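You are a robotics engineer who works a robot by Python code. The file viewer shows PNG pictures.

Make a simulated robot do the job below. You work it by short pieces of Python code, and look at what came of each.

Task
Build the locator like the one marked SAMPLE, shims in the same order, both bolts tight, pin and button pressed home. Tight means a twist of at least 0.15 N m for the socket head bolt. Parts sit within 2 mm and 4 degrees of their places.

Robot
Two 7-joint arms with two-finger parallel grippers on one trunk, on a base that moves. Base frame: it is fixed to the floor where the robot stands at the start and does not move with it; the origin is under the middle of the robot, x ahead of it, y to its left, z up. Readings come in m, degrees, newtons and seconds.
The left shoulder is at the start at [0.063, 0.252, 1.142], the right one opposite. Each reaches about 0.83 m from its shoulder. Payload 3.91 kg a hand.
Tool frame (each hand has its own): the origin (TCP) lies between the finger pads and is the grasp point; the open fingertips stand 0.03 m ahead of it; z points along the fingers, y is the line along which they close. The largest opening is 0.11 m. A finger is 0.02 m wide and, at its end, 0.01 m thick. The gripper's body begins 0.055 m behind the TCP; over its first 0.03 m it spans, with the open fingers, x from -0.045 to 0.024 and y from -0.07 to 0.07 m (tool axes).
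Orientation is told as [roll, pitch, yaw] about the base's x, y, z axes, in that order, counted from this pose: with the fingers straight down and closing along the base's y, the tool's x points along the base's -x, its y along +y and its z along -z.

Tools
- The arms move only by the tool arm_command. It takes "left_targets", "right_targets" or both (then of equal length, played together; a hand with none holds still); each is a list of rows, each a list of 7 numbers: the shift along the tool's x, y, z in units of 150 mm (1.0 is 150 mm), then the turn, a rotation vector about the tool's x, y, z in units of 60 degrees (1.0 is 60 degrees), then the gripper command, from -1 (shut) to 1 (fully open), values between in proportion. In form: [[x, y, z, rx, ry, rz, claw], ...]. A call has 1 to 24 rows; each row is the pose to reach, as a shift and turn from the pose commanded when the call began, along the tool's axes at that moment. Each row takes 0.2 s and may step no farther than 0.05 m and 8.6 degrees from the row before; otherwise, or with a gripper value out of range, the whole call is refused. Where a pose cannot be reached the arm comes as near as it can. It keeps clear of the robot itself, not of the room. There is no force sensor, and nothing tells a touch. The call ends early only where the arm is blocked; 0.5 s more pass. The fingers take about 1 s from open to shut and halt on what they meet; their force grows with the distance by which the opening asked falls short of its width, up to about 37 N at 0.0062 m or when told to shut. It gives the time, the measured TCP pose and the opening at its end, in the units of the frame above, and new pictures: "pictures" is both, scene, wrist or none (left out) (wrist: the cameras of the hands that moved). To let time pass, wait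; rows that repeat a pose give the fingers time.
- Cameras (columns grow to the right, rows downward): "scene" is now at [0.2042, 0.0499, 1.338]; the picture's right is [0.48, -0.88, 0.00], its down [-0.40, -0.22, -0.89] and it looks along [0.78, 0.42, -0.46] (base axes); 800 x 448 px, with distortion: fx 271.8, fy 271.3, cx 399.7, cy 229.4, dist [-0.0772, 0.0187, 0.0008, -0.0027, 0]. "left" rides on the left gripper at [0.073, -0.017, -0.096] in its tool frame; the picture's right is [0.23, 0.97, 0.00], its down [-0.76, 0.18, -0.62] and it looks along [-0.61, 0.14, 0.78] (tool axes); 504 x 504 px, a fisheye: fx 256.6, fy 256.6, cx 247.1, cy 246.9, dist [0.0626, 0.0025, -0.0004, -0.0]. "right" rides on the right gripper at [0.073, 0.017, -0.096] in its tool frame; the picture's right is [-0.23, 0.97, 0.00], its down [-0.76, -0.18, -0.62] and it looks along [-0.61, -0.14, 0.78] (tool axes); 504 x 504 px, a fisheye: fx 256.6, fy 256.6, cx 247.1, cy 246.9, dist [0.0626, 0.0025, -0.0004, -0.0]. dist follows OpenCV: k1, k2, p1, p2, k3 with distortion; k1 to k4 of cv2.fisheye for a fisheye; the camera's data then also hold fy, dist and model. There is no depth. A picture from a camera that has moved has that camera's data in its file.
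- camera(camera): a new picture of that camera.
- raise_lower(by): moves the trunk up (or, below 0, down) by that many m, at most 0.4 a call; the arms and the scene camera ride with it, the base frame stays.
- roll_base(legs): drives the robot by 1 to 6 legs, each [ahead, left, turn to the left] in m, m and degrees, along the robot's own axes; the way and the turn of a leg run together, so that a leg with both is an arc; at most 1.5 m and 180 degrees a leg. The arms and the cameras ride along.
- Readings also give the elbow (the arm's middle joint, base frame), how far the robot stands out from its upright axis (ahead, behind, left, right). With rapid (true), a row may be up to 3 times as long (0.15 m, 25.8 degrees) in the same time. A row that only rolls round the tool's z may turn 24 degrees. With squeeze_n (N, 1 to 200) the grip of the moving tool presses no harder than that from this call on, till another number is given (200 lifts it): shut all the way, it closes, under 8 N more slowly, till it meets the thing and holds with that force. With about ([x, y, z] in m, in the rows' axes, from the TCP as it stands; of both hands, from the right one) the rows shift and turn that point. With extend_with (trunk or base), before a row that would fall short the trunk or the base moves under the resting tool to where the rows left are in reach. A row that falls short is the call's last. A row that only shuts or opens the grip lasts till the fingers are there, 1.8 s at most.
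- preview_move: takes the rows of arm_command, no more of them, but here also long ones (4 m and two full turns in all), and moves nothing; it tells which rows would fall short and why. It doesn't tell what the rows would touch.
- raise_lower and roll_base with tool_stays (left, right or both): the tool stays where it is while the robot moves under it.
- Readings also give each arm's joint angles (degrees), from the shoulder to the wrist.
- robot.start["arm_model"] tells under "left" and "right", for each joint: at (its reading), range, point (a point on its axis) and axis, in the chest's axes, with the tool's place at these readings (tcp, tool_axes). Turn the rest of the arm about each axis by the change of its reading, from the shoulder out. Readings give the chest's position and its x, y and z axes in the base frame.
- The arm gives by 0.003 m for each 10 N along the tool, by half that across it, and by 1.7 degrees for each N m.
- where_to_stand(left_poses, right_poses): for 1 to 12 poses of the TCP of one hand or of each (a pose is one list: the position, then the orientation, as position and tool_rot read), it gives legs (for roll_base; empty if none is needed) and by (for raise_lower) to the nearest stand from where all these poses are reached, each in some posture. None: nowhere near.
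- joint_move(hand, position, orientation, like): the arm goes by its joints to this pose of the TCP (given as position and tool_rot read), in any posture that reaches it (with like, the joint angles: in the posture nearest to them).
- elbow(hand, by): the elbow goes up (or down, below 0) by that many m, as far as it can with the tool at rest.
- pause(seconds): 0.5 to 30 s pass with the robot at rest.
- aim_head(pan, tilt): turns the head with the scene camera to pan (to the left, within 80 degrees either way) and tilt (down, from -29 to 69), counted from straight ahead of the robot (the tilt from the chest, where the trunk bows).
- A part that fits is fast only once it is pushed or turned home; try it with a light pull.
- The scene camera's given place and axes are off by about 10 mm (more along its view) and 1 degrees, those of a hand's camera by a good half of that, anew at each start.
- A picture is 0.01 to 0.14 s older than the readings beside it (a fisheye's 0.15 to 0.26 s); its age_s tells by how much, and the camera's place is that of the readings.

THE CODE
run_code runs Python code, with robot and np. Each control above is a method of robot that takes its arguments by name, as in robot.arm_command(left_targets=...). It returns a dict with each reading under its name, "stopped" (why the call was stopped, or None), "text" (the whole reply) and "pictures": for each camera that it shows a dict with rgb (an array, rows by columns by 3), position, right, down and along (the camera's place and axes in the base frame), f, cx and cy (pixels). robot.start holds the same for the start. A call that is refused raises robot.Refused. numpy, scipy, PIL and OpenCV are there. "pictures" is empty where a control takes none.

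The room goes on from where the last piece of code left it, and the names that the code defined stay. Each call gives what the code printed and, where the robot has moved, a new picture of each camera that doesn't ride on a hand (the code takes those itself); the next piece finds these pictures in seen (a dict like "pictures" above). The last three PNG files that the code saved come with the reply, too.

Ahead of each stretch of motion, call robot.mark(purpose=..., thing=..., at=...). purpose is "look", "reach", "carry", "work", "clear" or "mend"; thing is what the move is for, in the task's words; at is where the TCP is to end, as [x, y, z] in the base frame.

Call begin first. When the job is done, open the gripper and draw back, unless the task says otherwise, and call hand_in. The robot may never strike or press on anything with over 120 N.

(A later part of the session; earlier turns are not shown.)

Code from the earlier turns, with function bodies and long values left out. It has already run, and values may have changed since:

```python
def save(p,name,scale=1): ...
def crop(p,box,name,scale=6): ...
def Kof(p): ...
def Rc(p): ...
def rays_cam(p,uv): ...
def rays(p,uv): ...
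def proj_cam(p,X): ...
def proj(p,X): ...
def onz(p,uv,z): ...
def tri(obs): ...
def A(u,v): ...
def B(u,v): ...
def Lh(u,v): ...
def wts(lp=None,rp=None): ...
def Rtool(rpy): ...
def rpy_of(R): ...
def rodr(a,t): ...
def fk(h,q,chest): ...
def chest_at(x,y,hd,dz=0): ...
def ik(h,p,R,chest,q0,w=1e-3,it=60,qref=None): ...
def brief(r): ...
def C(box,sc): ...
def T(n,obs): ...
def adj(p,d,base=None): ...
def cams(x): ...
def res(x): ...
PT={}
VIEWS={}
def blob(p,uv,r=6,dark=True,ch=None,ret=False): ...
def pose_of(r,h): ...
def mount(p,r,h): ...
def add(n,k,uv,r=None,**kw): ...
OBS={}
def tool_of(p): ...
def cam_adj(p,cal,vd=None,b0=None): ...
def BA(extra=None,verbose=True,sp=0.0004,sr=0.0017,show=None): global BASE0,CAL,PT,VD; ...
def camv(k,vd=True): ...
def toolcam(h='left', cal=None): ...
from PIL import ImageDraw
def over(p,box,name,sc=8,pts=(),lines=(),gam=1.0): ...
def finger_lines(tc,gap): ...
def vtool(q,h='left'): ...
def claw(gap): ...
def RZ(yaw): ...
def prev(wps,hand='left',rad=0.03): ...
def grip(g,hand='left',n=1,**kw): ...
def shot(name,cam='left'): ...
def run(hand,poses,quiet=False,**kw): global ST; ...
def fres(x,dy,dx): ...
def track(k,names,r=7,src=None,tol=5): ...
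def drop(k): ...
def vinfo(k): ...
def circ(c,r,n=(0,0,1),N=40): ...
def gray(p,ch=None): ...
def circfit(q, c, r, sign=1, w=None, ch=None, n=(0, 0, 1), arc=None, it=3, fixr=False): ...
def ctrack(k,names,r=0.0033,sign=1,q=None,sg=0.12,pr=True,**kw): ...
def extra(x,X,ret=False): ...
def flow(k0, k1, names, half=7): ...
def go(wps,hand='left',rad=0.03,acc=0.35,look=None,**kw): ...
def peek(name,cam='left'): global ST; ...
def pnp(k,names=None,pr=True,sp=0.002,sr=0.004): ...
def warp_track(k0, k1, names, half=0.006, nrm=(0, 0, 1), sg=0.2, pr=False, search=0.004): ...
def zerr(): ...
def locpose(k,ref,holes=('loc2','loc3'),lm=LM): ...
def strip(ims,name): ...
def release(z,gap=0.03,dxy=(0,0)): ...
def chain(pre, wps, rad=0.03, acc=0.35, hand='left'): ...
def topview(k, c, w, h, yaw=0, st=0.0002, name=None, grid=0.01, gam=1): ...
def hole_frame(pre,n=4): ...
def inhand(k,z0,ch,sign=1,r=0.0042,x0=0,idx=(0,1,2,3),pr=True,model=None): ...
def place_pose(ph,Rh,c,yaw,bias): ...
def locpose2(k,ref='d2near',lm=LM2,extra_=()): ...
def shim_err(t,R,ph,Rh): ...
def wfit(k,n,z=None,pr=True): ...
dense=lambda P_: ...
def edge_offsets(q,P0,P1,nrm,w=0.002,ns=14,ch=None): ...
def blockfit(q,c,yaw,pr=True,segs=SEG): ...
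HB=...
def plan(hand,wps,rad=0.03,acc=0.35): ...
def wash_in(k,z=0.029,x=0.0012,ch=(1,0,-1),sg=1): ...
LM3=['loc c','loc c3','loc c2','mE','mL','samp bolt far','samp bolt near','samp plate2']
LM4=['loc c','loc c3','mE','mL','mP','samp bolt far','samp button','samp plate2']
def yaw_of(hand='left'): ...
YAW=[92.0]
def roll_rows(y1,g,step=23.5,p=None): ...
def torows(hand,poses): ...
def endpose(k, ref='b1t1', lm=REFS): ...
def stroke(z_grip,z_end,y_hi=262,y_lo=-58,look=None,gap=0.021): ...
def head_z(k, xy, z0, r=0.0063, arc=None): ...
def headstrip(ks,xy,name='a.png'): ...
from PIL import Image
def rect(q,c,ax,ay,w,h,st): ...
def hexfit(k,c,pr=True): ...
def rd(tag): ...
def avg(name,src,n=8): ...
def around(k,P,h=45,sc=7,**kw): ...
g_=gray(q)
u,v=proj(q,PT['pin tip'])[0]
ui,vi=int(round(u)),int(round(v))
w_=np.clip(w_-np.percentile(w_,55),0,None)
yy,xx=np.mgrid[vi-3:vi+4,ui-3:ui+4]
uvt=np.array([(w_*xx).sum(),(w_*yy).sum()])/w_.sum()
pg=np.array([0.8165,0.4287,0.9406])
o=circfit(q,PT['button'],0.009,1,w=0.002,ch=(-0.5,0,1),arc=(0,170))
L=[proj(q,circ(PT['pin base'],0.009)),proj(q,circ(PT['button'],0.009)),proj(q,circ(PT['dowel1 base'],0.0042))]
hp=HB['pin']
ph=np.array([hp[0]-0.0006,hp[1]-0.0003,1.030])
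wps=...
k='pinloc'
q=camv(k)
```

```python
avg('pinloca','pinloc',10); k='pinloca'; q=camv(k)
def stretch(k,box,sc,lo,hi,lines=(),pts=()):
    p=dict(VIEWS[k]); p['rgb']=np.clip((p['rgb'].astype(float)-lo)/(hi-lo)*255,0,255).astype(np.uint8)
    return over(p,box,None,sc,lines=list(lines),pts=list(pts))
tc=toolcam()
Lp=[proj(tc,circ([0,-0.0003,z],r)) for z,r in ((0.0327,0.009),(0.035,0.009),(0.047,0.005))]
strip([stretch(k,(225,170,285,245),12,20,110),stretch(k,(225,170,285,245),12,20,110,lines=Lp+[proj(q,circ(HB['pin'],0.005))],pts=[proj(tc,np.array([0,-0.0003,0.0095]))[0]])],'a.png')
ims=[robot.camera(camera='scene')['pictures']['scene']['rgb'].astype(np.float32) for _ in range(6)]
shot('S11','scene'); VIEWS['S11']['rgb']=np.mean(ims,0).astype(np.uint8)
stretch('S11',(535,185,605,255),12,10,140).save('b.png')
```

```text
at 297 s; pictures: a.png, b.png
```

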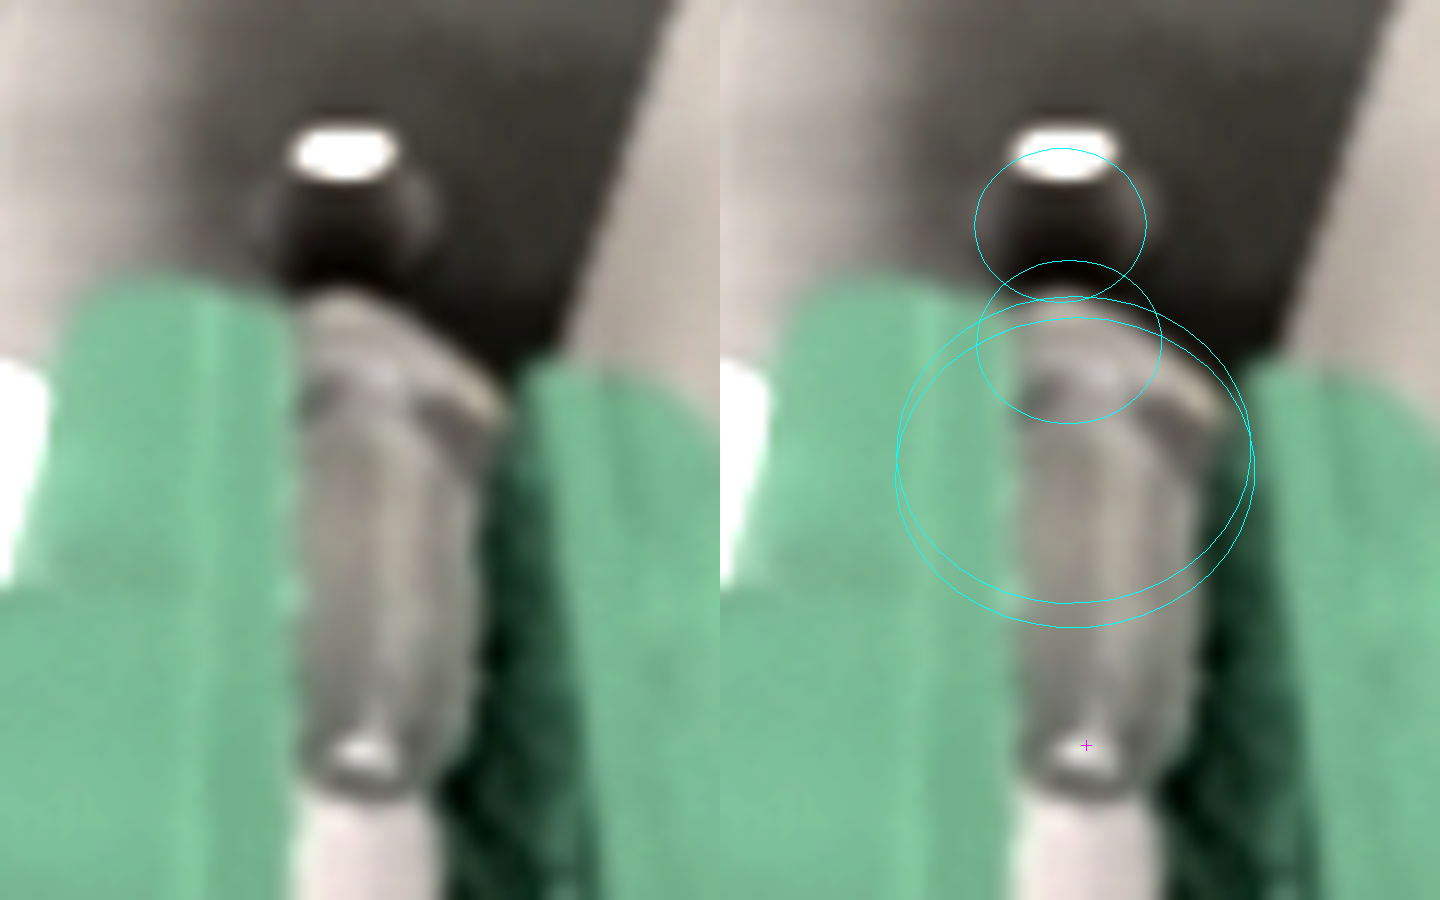

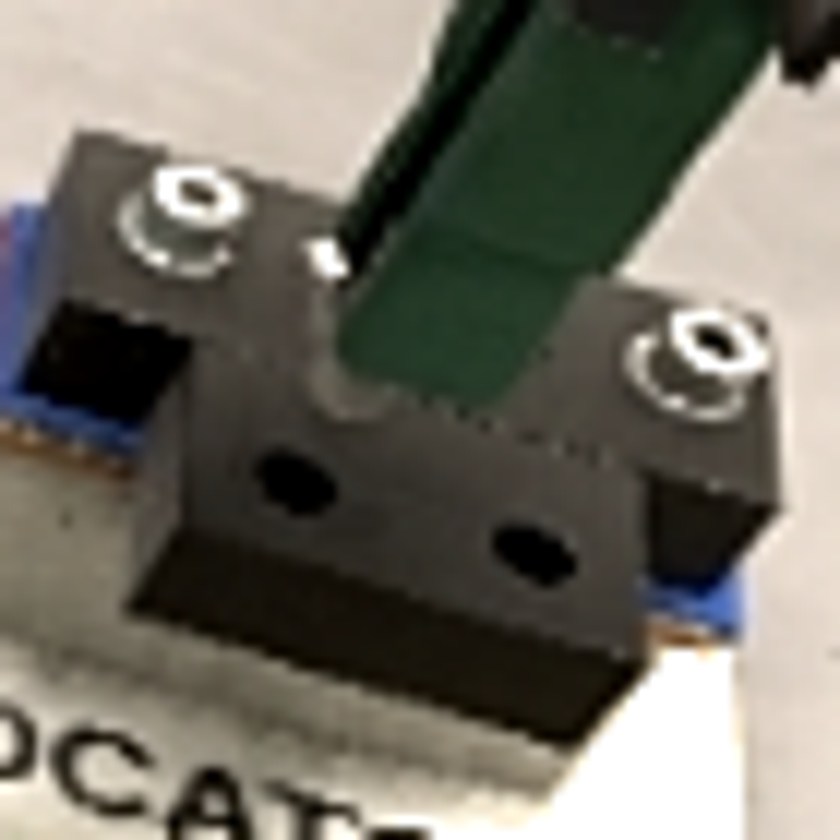

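```python
k='pinloca'; q=camv(k)
print({n:np.round(PT[n],4).tolist() for n in PT if abs(PT[n][0]-0.8)<0.05 and abs(PT[n][1]+0.09)<0.07})
for n in ('pin','but'):
    c=HB[n]+[0,-0.0007,0]
    print(n,'near arc',circfit(q,c,0.005,-1,w=0.0015,arc=(235,305),fixr=True))
    print(n,'all',circfit(q,c,0.005,0,w=0.0012))
    print(n,'far arc',circfit(q,c,0.005,1,w=0.0015,arc=(20,160),fixr=True))
for n,c,r in (('B1',[0.8159,-0.0506,0.9766],0.0065),('B2',[0.8180,-0.1222,0.9766],0.0065)):
    print(n,circfit(q,c,r,-1,w=0.0015))
im=topview(k,np.array([0.7745,-0.087,0.967]),0.06,0.035,st=0.00005,grid=0,gam=1)
a=np.array(im).astype(float); a=np.clip((a-20)/(130-20)*255,0,255).astype(np.uint8); im=Image.fromarray(a); d=ImageDraw.Draw(im)
for n in ('pin','but'):
    x=(0.03-(HB[n][1]+0.087))/0.00005; y=(0.0175-(HB[n][0]-0.7745))/0.00005; d.ellipse([x-100,y-100,x+100,y+100],outline=(0,255,255))
im.save('a.png')
```

```text
{'loc0': [0.8157, -0.0504, 0.9392], 'loc1': [0.8165, -0.0723, 0.9392], 'loc2': [0.8173, -0.1003, 0.9392], 'loc3': [0.8181, -0.1222, 0.9392], 'O1': [0.7742, -0.0537, 0.8985], 'O2': [0.776, -0.1186, 0.8977], 'mR': [0.7768, -0.1377, 0.8977], 'Hpin': [0.7739, -0.0711, 0.967], 'Hbut': [0.7749, -0.1031, 0.967], 'WR': [0.8187, -0.1219, 0.9686], 'WL': [0.8159, -0.0501, 0.9686], 'B1': [0.8159, -0.0506, 0.9766]}
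pin near arc (array([ 0.7736, -0.0721,  0.967 ]), 0.005, np.float64(0.03741753984164934))
pin all (array([ 0.7737, -0.0719,  0.967 ]), np.float64(0.005150886385470756), np.float64(0.15480675108191277))
pin far arc (array([ 0.7725, -0.0711,  0.967 ]), 0.005, np.float64(0.33096214576696986))
but near arc (array([ 0.7748, -0.1036,  0.967 ]), 0.005, np.float64(0.055779141958131176))
but all (array([ 0.7748, -0.1031,  0.967 ]), np.float64(0.005467658880524506), np.float64(0.08431485538779905))
but far arc (array([ 0.7748, -0.1026,  0.967 ]), 0.005, np.float64(0.08635816877488418))
B1 (array([ 0.816 , -0.0509,  0.9766]), np.float64(0.006420322492012864), np.float64(0.06480458951161608))
B2 (array([ 0.8181, -0.1226,  0.9766]), np.float64(0.006385345285812132), np.float64(0.058703392310165484))
at 297 s; pictures: a.png
```

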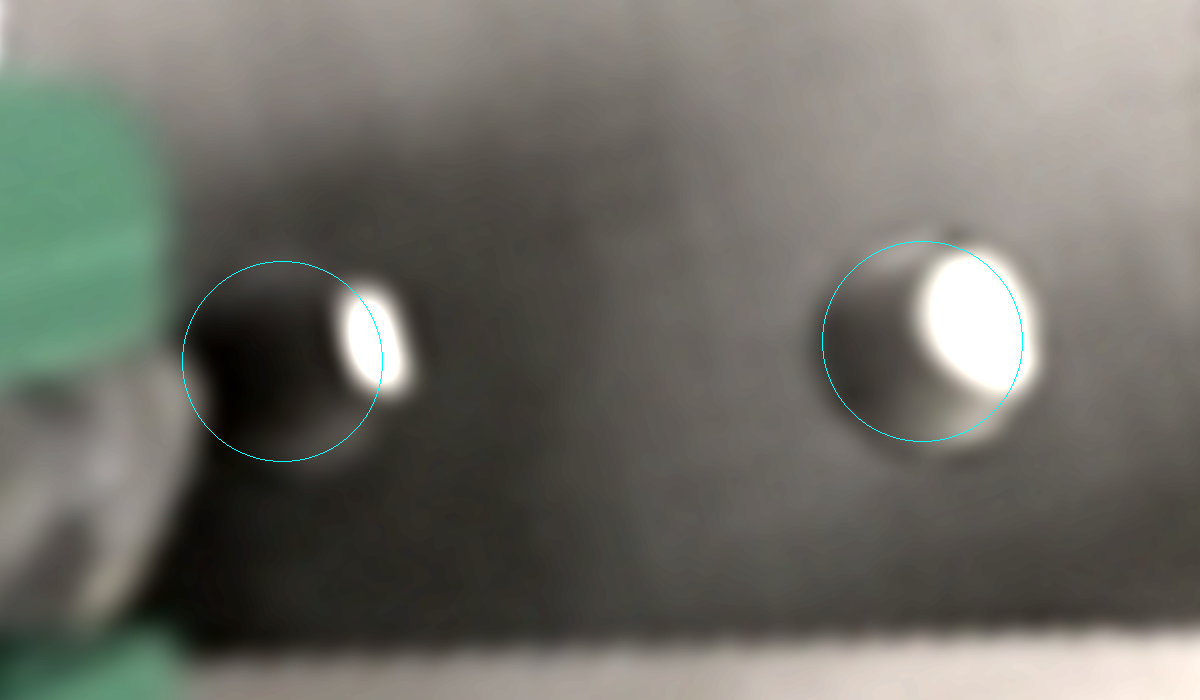

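```python
pc=ph+[-0.0003,0.0002,0]
def at(z,p=None): 
    p=(pc if p is None else p).copy(); p[2]=z; return p
run('left',[(at(z),RZ(92),-1) for z in (1.026,1.021,1.017,1.0145,1.012,1.010)])
peek('pinin'); print(zerr()); k='pinin'; locpose2(k,'pinloc',LM3); q=camv(k)
strip([stretch('pinloca',(225,170,285,245),10,20,110),stretch(k,(225,170,285,245),10,20,110,lines=[proj(q,circ(HB['pin'],0.0054))])],'a.png')
```

```text
t=298.3 n=6 cmd=[ 0.773  -0.0712  1.01  ] err_mm=[-0.2 -1.4  1.7] rot=[-0.1 -0.1  0.1] gap=0.0102 q=[123.2, 24.2, -88.1, 84.2, -84.8, 94.9, -4.9] chz=1.1456  
0.0015000000000000568
pinin pnp [-1.35 -0.47  0.04] [ 0.09  0.17 -0.05] n 8 rms px 0.17 sd [0.23 0.23 0.15]
pinin vision [ 0.7736 -0.0725  1.0105] [ 0.1584 -0.0054 91.9192] vis-cmd mm [ 0.56 -1.26  0.51] rot [-0.    0.16 -0.08]
at 299 s; pictures: scene, a.png
```

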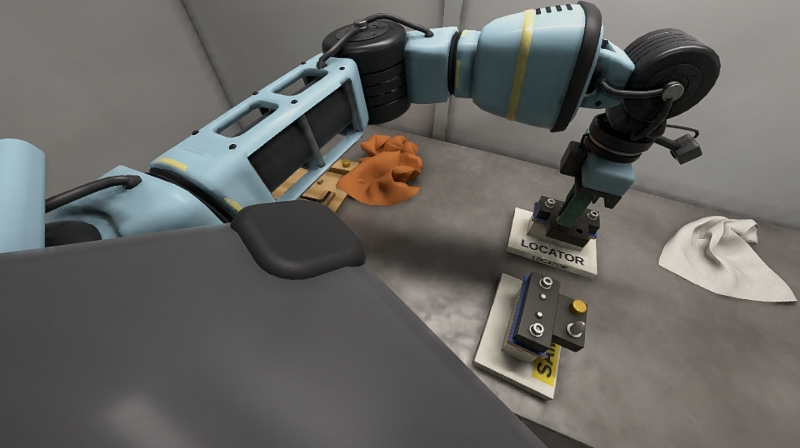

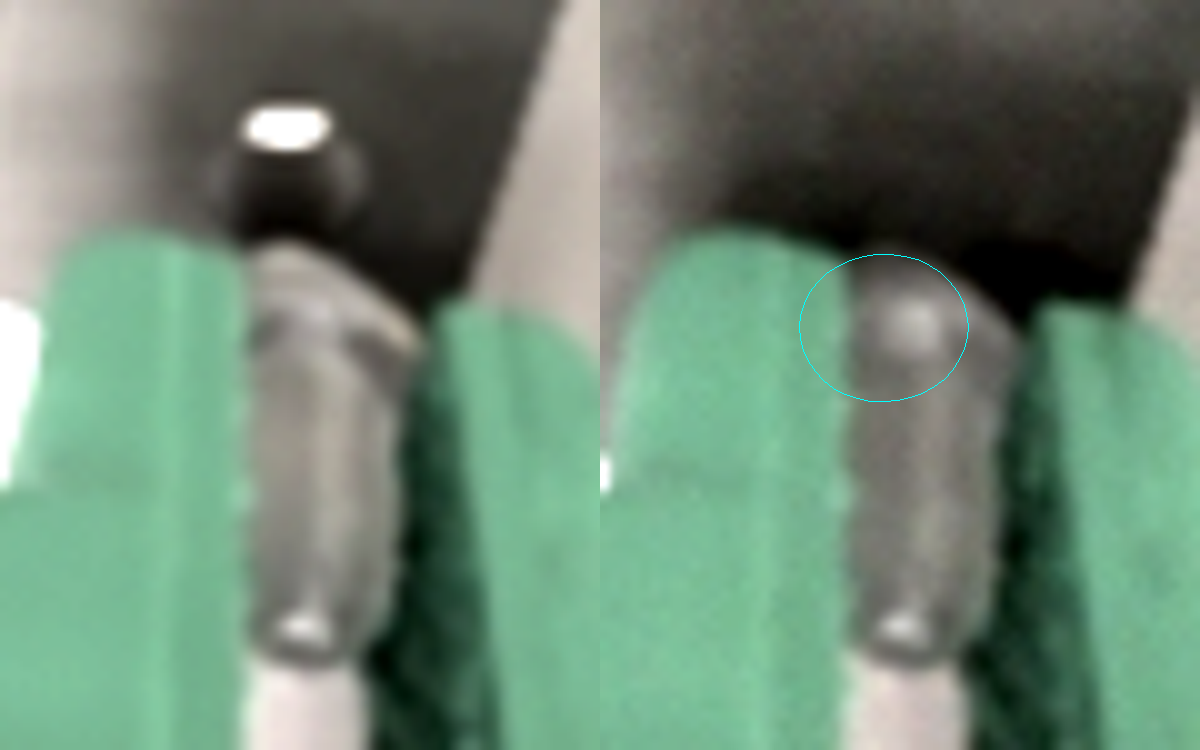

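```python
pc=pc+[0,0.0008,0]
run('left',[(at(z),RZ(92),-1) for z in (1.009,1.007,1.005)])
peek('pinin2'); print(zerr()); k='pinin2'; locpose2(k,'pinin',LM3); q=camv(k)
shot('S12','scene')
strip([stretch(k,(225,170,285,245),10,20,110,lines=[proj(q,circ(HB['pin'],0.0054))]),stretch('S12',(535,185,605,255),10,10,140)],'a.png')
```

```text
t=299.6 n=3 cmd=[ 0.773  -0.0704  1.005 ] err_mm=[ 0.3 -2.9  3. ] rot=[-0.2  -0.01  0.  ] gap=0.0102 q=[122.8, 24.3, -88.2, 84.2, -84.9, 94.6, -5.1] chz=1.1456  
0.0029000000000001247
pinin2 pnp [ 0.43 -0.31 -0.81] [ 0.25  0.17 -0.17] n 8 rms px 0.13 sd [0.22 0.22 0.15]
pinin2 vision [ 0.7737 -0.0726  1.0072] [ 0.2794 -0.011  91.8273] vis-cmd mm [ 0.72 -2.17  2.21] rot [ 0.    0.28 -0.17]
at 300 s; pictures: scene, a.png
```

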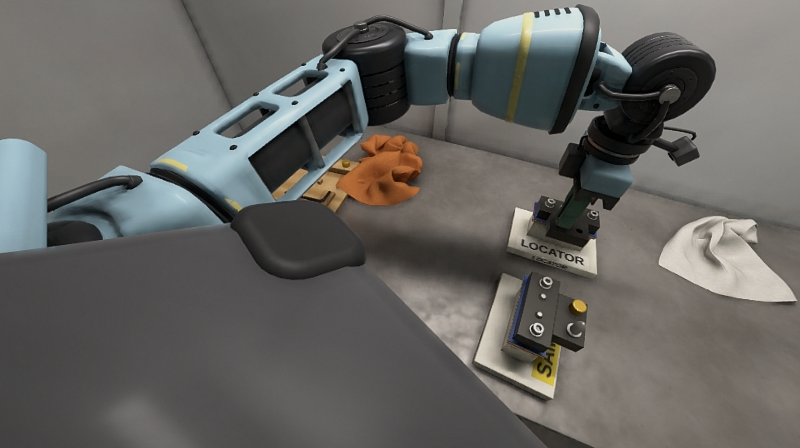

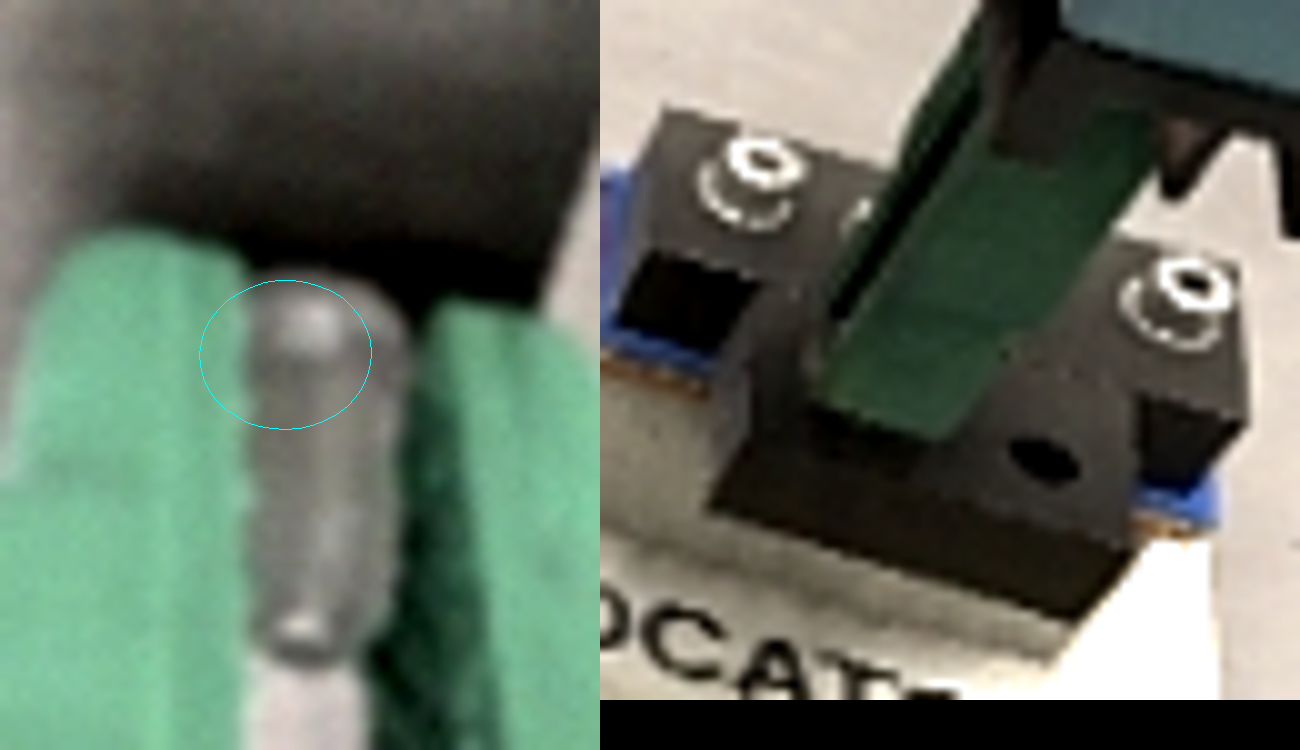

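```python
pc=np.array([0.7731,-0.0722,0])
robot.mark(purpose='work',thing='pin (press home)',at=[0.7731,-0.0722,1.002])
run('left',[(at(z),RZ(92),-1) for z in (1.004,1.001,0.998,0.995,0.9925)])
peek('pinpr'); print(zerr()); k='pinpr'; locpose2(k,'pinin',LM3); q=camv(k)
shot('S12','scene')
strip([stretch(k,(225,170,285,245),10,20,110,lines=[proj(q,circ(HB['pin'],0.009))]),stretch('S12',(535,185,605,255),10,10,140)],'a.png')
```

```text
t=301.3 n=5 cmd=[ 0.7731 -0.0722  0.9925] err_mm=[-0.2 -0.5  9.4] rot=[ 0.01 -0.2   0.1 ] gap=0.0102 q=[122.2, 24.1, -88.5, 84.2, -85.6, 94.2, -4.9] chz=1.1458  
0.009399999999999964
pinpr pnp [-0.04  0.92  0.07] [ 0.2   0.06 -0.04] n 8 rms px 0.17 sd [0.21 0.21 0.15]
pinpr vision [ 0.7734 -0.0726  1.0014] [-0.0424 -0.123  91.9489] vis-cmd mm [ 0.31 -0.44  8.94] rot [ 0.12 -0.04 -0.05]
at 302 s; pictures: scene, a.png
```

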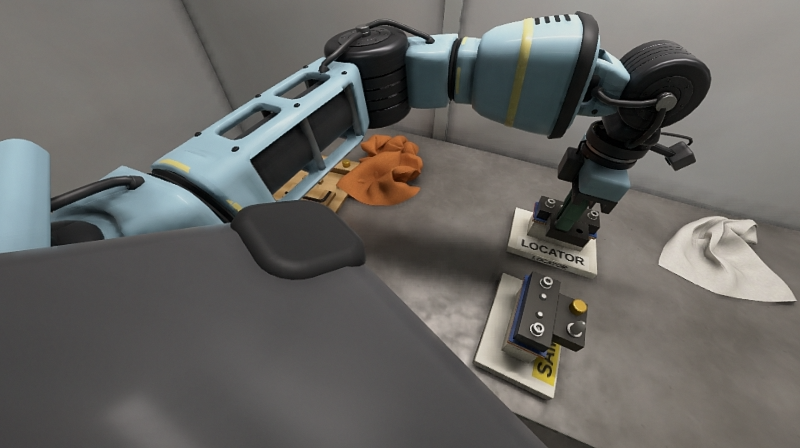

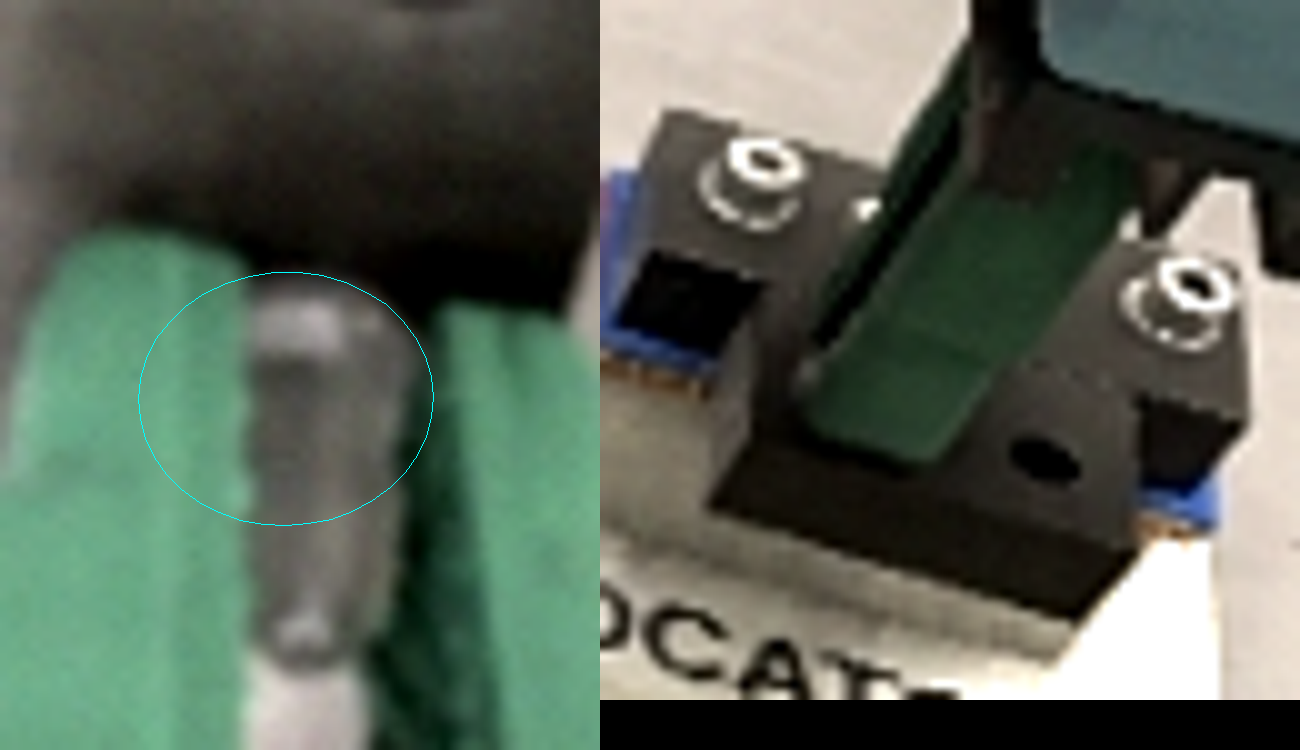

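```python
robot.mark(purpose='work',thing='pin (light pull to check)',at=[0.7731,-0.0722,1.004])
run('left',[(at(z),RZ(92),-1) for z in (0.998,1.002,1.0042)])
peek('pinpull'); print(zerr()); k='pinpull'; locpose2(k,'pinin',LM3); q=camv(k)
strip([stretch('pinpr',(225,170,285,245),10,20,110),stretch(k,(225,170,285,245),10,20,110)],'a.png')
```

```text
t=302.6 n=3 cmd=[ 0.7731 -0.0722  1.0042] err_mm=[-0.1 -0.6 -2.3] rot=[0.2  0.11 0.1 ] gap=0.0102 q=[122.3, 24.1, -88.4, 84.2, -85.3, 94.4, -4.9] chz=1.145  
-0.0022999999999999687
pinpull pnp [-0.34 -0.3  -1.01] [ 0.14  0.18 -0.17] n 8 rms px 0.14 sd [0.2  0.2  0.14]
pinpull vision [ 0.7736 -0.0728  1.0012] [ 0.2905 -0.3088 91.9093] vis-cmd mm [ 0.51 -0.6  -2.96] rot [ 0.3   0.3  -0.09]
at 303 s; pictures: scene, a.png
```

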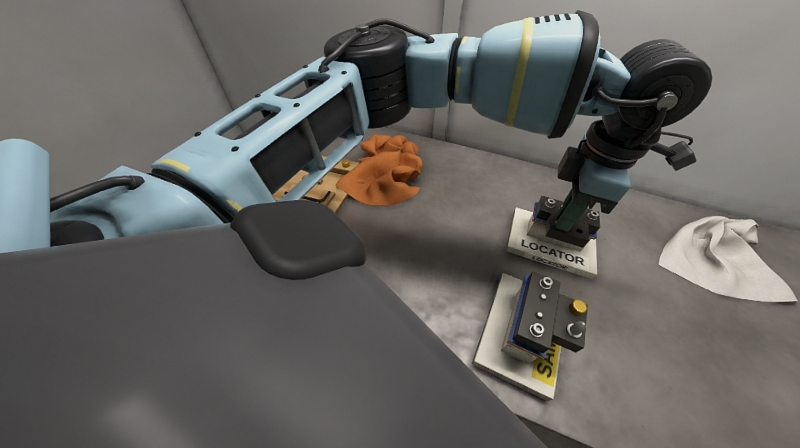

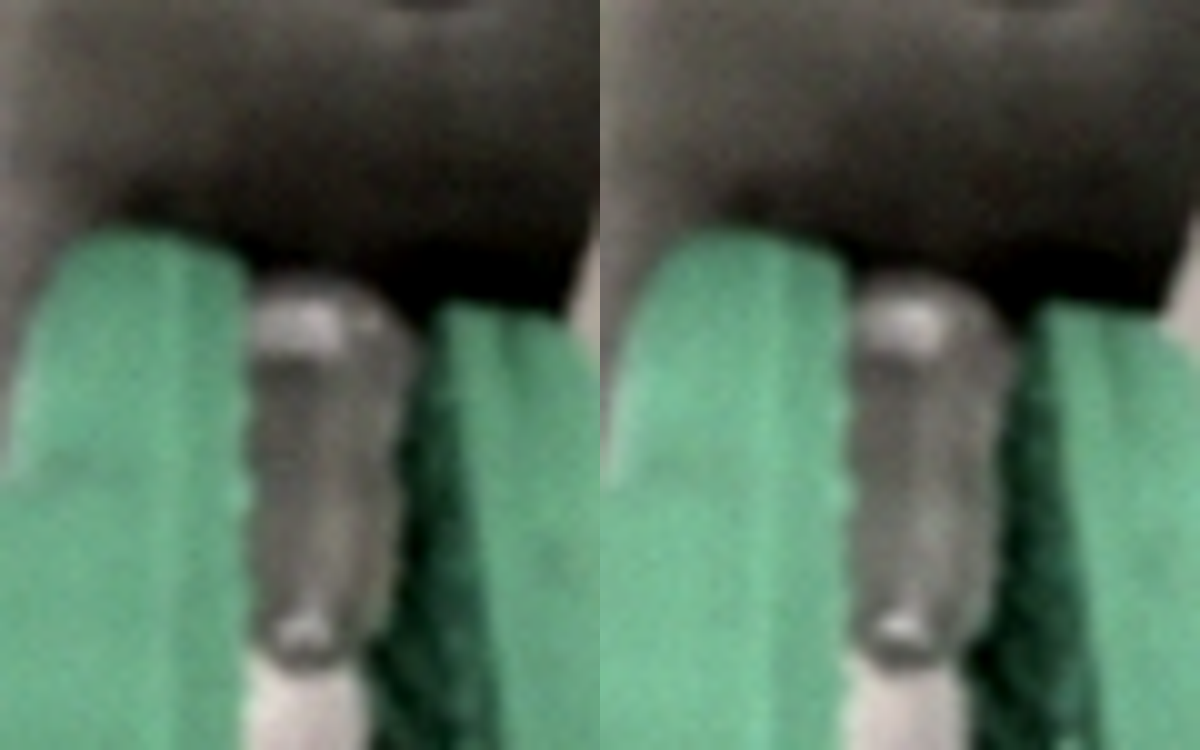

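```python
from scipy.ndimage import uniform_filter
zs=np.arange(0.885,0.99,0.003); c0=np.array([0.81,0.34,0]); st=0.001
def pl(k,z): return rect(camv(k),c0+[0,0,z],np.array([0,-1.,0]),np.array([-1.,0,0]),0.16,0.2,st)
best=None
sc_=[]
for z in zs:
    A=[pl(k,z) for k in ('pinhi','d1hi','ping')]
    A=[np.stack([a[...,0]-a[...,2],a.mean(2)],-1) for a in A]
    def ncc(a,b,w=15):
        ma,mb=uniform_filter(a,w),uniform_filter(b,w)
        return (uniform_filter(a*b,w)-ma*mb)/np.sqrt((uniform_filter(a*a,w)-ma**2+4)*(uniform_filter(b*b,w)-mb**2+4))
    sc_.append(ncc(A[0][...,1],A[1][...,1])+ncc(A[0][...,0],A[1][...,0]))
sc_=np.array(sc_); Z=zs[sc_.argmax(0)]; S=sc_.max(0)
np.set_printoptions(linewidth=200)
print('cols y from 0.42 down by 0.01; rows x from 0.91 down by 0.01')
print(np.where(S>1.6,np.round(Z*1000),0)[5::10,5::10].astype(int))
strip([topview(k,np.array([0.815,0.375,0.912]),0.1,0.1,st=0.0002) for k in ('pinhi','d1hi','ping')],'a.png')
```

```text
cols y from 0.42 down by 0.01; rows x from 0.91 down by 0.01
[[  0   0   0   0 915   0   0 981 984 927 903   0 885 888 915   0]
 [  0   0   0   0   0 885   0   0   0 888 888   0   0   0   0   0]
 [  0   0   0 927 930 891   0   0   0   0   0   0   0   0   0   0]
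 [  0   0   0   0 897 897 885   0   0   0   0   0   0   0   0   0]
 [  0   0   0   0   0   0   0   0 885   0   0   0   0   0   0   0]
 [  0   0   0   0 900 903 891 885   0   0   0   0   0   0   0   0]
 [891 894 897   0 903 906   0   0   0   0   0   0   0   0   0   0]
 [900 906 909   0   0 906   0 951   0   0   0   0   0   0   0   0]
 [  0   0   0   0   0 906 909 912   0   0   0   0   0   0   0   0]
 [  0   0   0   0   0 909 909 888   0   0   0   0   0   0   0   0]
 [  0   0   0   0 903 906 909   0   0   0   0   0   0   0   0   0]
 [  0   0   0   0 903 903 885   0   0   0   0   0   0   0   0   0]
 [  0   0   0   0 903 903   0   0   0   0   0   0   0   0   0   0]
 [  0   0   0   0 897 903   0   0   0   0   0   0   0   0   0   0]
 [894   0   0   0 897 897 897 900   0   0   0   0   0   0   0   0]
 [  0   0 912 903 894 894 894 891 891   0   0   0   0   0   0   0]
 [  0 900 897 894 894 891 891 891 891 888   0   0   0   0   0   0]
 [885 885 894 900 900 900 894 888 888   0   0   0   0   0   0   0]
 [897 897 891 897 900 903   0 888 888   0   0   0   0   0   0   0]
 [918 918 885 897 900 903   0 894 888   0   0   0   0   0   0   0]]
at 303 s; pictures: a.png
```

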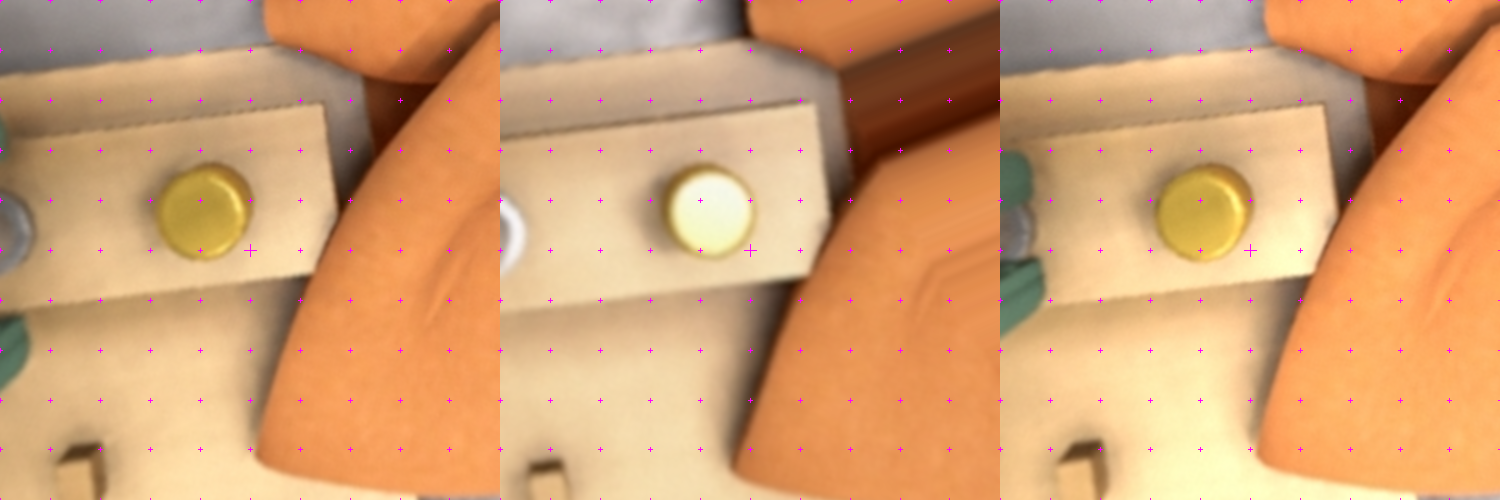

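```python
robot.mark(purpose='clear',thing='pin',at=[0.7731,-0.0722,1.045])
g=claw(0.03)
run('left',release(1.002,0.024),quiet=True)
BT=np.array([0.8230,0.3835,0.9154]); bg=np.array([BT[0]-0.0011,BT[1]+0.0002,0.9383])
robot.mark(purpose='reach',thing='button',at=bg.tolist())
wps=[(at(1.05),RZ(92),g,0.15),(np.array([0.815,0.31,1.05]),RZ(92),g,0.235),(bg+[0,0,0.07],RZ(92),g,0.2),(bg+[0,0,0.012],RZ(92),g,0.1)]
prev(wps,rad=0.025)
go(wps,rad=0.025,look='buthi'); k='buthi'; q=camv(k)
L=[proj(q,circ(BT,0.009)),proj(q,circ([0.8174,0.4288,0.905],0.0055))]
over(VIEWS[k],(170,110,350,290),'a.png',5,lines=L)
shot('S13','scene'); strip([around('S13',[0.611,-0.103,0.975],h=35,sc=10,gam=0.8),around('S13',[0.785,-0.085,0.972],h=35,sc=10,gam=0.8)],'b.png')
```

```text
17 rows
every row is in reach
t=307.7 n=17 cmd=[0.8219 0.3837 0.9503] err_mm=[ 1.3 -1.5  0. ] rot=[-0.   0.1  0.2] gap=0.0301 q=[113.7, 85.7, -85.4, 97.4, -90.1, 91.4, -53.5] chz=1.1446
at 308 s; pictures: scene, a.png, b.png
```

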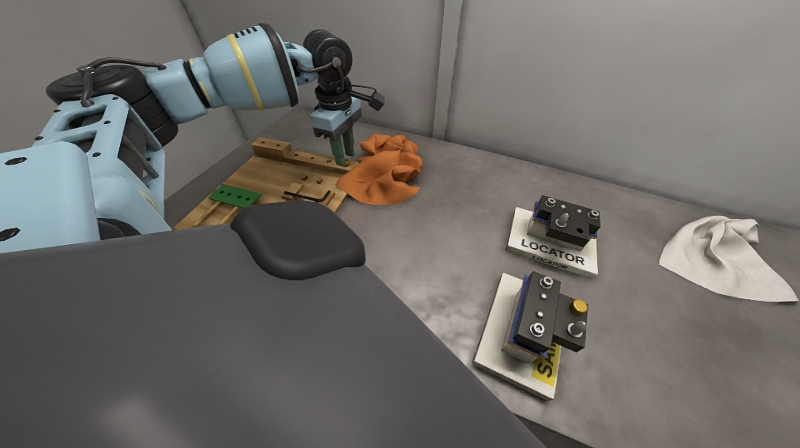

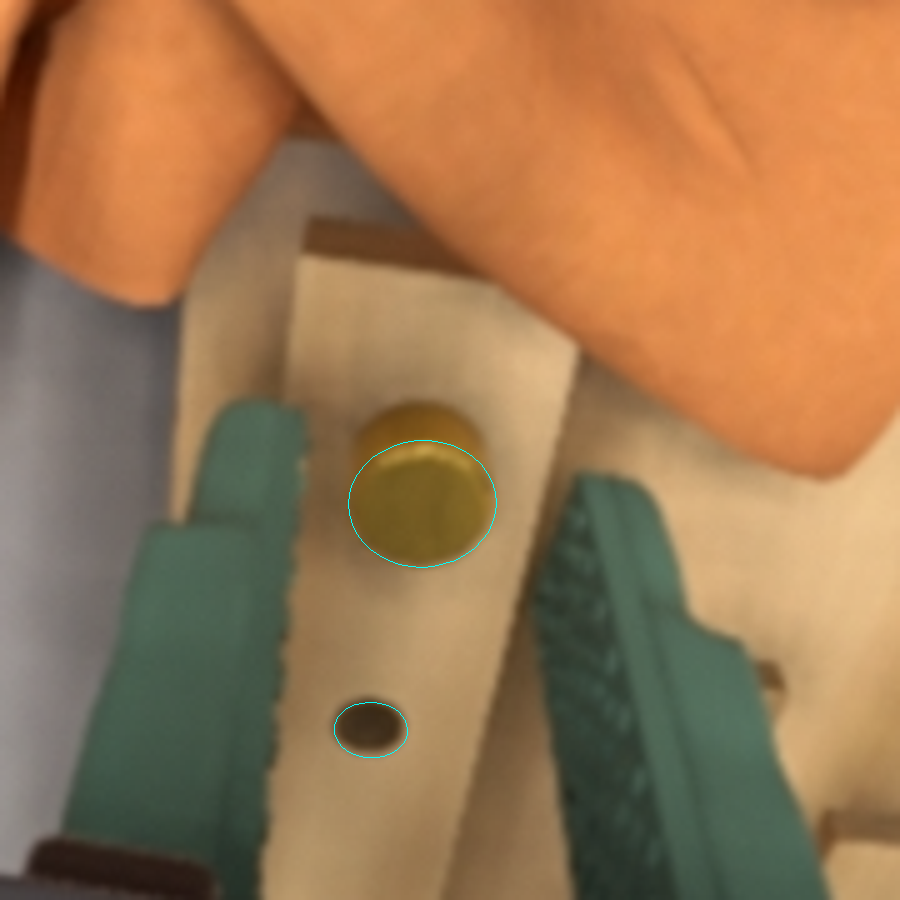

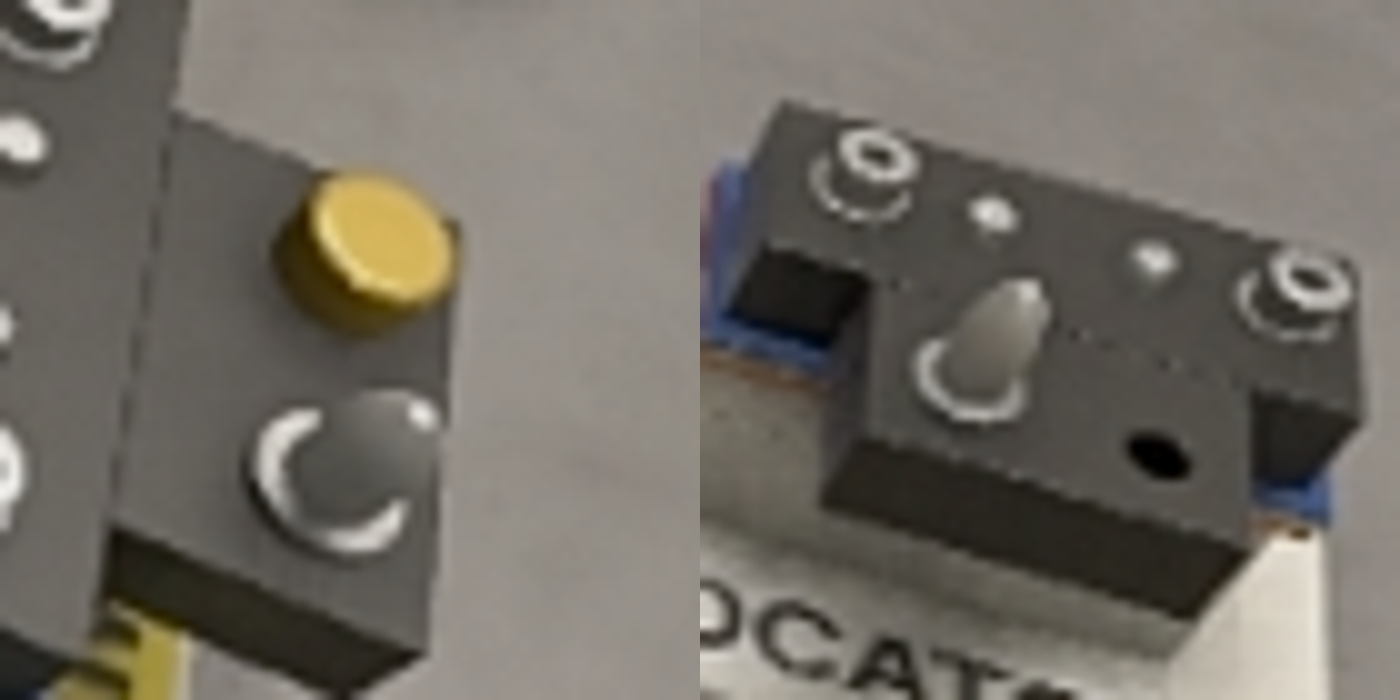

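```python
k='buthi'; q=camv(k); t,R=vinfo(k)
print('pin hole',circfit(q,[0.8174,0.4288,0.905],0.0053,1,w=0.002))
print('top far',circfit(q,BT-[0,0,0.0008],0.009,1,w=0.002,ch=(-0.5,0,1),arc=(10,170)))
print('top far fix',circfit(q,BT-[0,0,0.0008],0.009,1,w=0.002,ch=(-0.5,0,1),arc=(10,170),fixr=True))
print('bottom near',circfit(q,[BT[0],BT[1],0.905],0.009,1,w=0.002,ch=(-0.5,0,1),arc=(195,345),fixr=True))
```

```text
buthi vision [0.8233 0.3818 0.9495] [ 0.1357 -0.0331 92.1364] vis-cmd mm [ 1.36 -1.95 -0.82] rot [0.03 0.14 0.14]
pin hole (array([0.8179, 0.4281, 0.905 ]), np.float64(0.0051145626390163386), np.float64(0.09707684050771961))
top far (array([0.823 , 0.3843, 0.9146]), np.float64(0.008509925467771217), np.float64(0.0774695096039512))
top far fix (array([0.8231, 0.3837, 0.9146]), 0.009, np.float64(0.14528142150727238))
bottom near (array([0.8231, 0.3837, 0.905 ]), 0.009, np.float64(0.08784839836788616))
at 308 s; pictures: none, as the robot has not moved
```

```python
bg=np.array([0.8217,0.3848,0.9383])
run('left',[(bg+[0,0,0.007],RZ(92),claw(0.028)),(bg+[0,0,0.002],RZ(92),claw(0.026)),(bg,RZ(92),claw(0.025)),(bg,RZ(92),-1)])
peek('butg'); k='butg'; q=camv(k); vinfo(k)
print('pin hole',circfit(q,[0.8179,0.4281,0.905],0.0051,1,w=0.002))
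L=[proj(q,circ([0.8231,0.3837,z],0.009)) for z in (0.905,0.9146)]+[proj(q,circ([0.8179,0.4281,0.905],0.0051))]
over(VIEWS[k],(200,160,320,290),'a.png',7,lines=L,gam=0.7)
```

```text
t=309.5 n=4 cmd=[0.8217 0.3848 0.9383] err_mm=[-0.1 -0.7  0.3] rot=[0.  0.  0.2] gap=0.0163 q=[112.2, 85.9, -86.0, 97.5, -90.4, 89.4, -53.6] chz=1.1446  
butg vision [0.8228 0.3826 0.9377] [ 0.1565 -0.031  92.0223] vis-cmd mm [ 1.07 -2.21 -0.61] rot [0.03 0.16 0.02]
pin hole (array([0.818 , 0.4283, 0.905 ]), np.float64(0.005365213844628337), np.float64(0.07180463991696487))
at 310 s; pictures: scene, a.png
```

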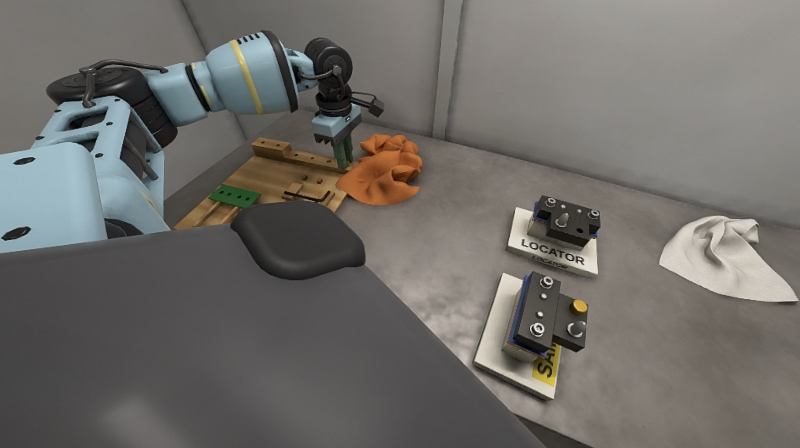

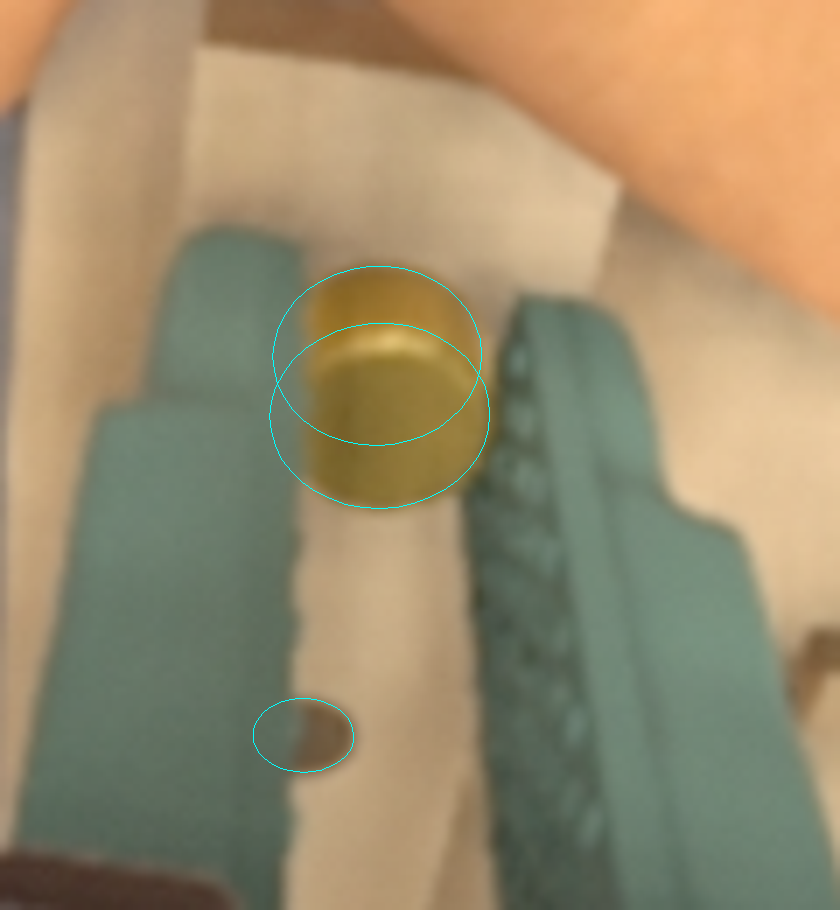

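```python
pc=np.array([0.7740,-0.1039,0])
robot.mark(purpose='carry',thing='button',at=[0.7740,-0.1039,1.0])
wps=[(bg+[0,0,0.026],RZ(92),-1,0.06),(bg+[0,0,0.10],RZ(92),-1,0.16),(np.array([0.805,0.27,1.066]),RZ(92),-1,0.2),(at(1.066),RZ(92),-1,0.22),(at(1.020),RZ(92),-1,0.09)]
prev(wps,rad=0.02)
go(wps,rad=0.02,look='butloc')
k='butloc'; avg('butloc','butloc',8); locpose2(k,'d2near',[n for n in LM4 if n!='samp bolt far']); q=camv(k)
stretch(k,(190,130,330,290),6,10,150,lines=[proj(q,circ(HB['but'],0.0054)),proj(q,circ([0.7738,-0.0713,0.969],0.009))]).save('a.png')
```

```text
20 rows
every row is in reach
t=314.4 n=20 cmd=[ 0.774  -0.1039  1.02  ] err_mm=[ 0.8 -0.3  0.3] rot=[0.  0.  0.2] gap=0.0163 q=[122.4, 18.1, -86.1, 76.9, -85.9, 96.7, -6.0] chz=1.1463  
miss samp plate2 0.84
butloc pnp [-0.95  0.7  -0.87] [ 0.05 -0.11 -0.04] n 6 rms px 0.08 sd [0.36 0.28 0.24]
butloc vision [ 0.7739 -0.1041  1.0195] [-0.0705 -0.0379 92.0126] vis-cmd mm [-0.13 -0.17 -0.47] rot [ 0.04 -0.07  0.01]
at 315 s; pictures: scene, a.png
```

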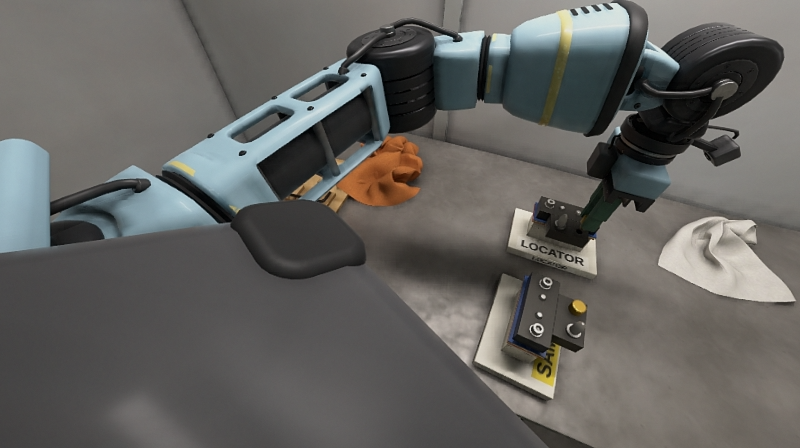

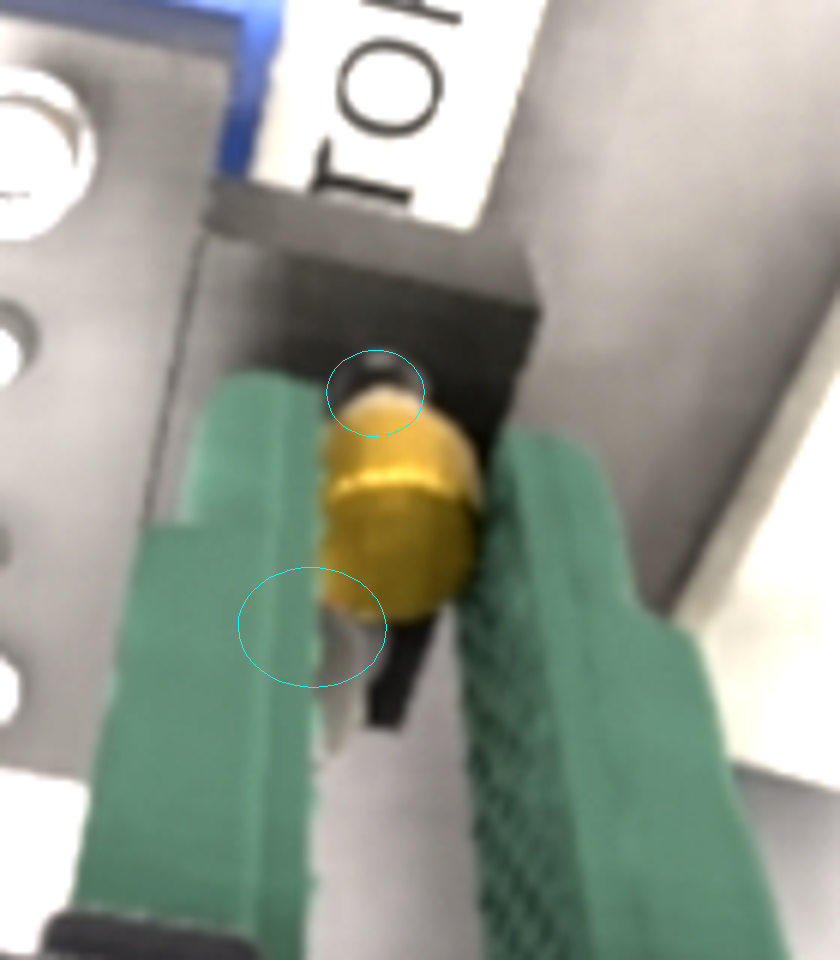

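```python
k='butloc'; q=camv(k); t,R=vinfo(k)
# button in the tool frame, from the grasp picture
tg,Rg=vinfo('butg'); qg=camv('butg')
ob=circfit(qg,[0.8231,0.3837,0.905],0.009,1,w=0.002,ch=(-0.5,0,1),arc=(215,325),fixr=True); ot=circfit(qg,[0.8231,0.3837,0.9146],0.009,1,w=0.002,ch=(-0.5,0,1),arc=(50,150),fixr=True)
print('in tool',Rg.T@(ob[0]-tg),Rg.T@(ot[0]-tg))
bt=Rg.T@((ob[0]+ot[0])/2-tg)
Lb=[proj(tc,circ([bt[0],bt[1],z],r)) for z,r in ((0.0231,0.009),(0.0327,0.009),(0.0327+0.011,0.005))]
print('near arc',circfit(q,HB['but'],0.0054,-1,w=0.0015,arc=(215,325),fixr=True))
print('shank end in base',t+R@np.array([bt[0],bt[1],0.044]))
strip([stretch(k,(230,180,280,240),16,10,110),stretch(k,(230,180,280,240),16,10,110,lines=Lb+[proj(q,circ(HB['but'],0.0054))])],'a.png')
```

```text
butloc vision [ 0.7739 -0.1041  1.0195] [-0.0705 -0.0379 92.0126] vis-cmd mm [-0.13 -0.17 -0.47] rot [ 0.04 -0.07  0.01]
butg vision [0.8228 0.3826 0.9377] [ 0.1565 -0.031  92.0223] vis-cmd mm [ 1.07 -2.21 -0.61] rot [0.03 0.16 0.02]
in tool [-0.0009 -0.0002  0.0327] [-0.0012  0.0002  0.0231]
near arc (array([ 0.7743, -0.1031,  0.967 ]), 0.0054, np.float64(0.036464928404261826))
shank end in base [ 0.7739 -0.103   0.9755]
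at 315 s; pictures: a.png
```

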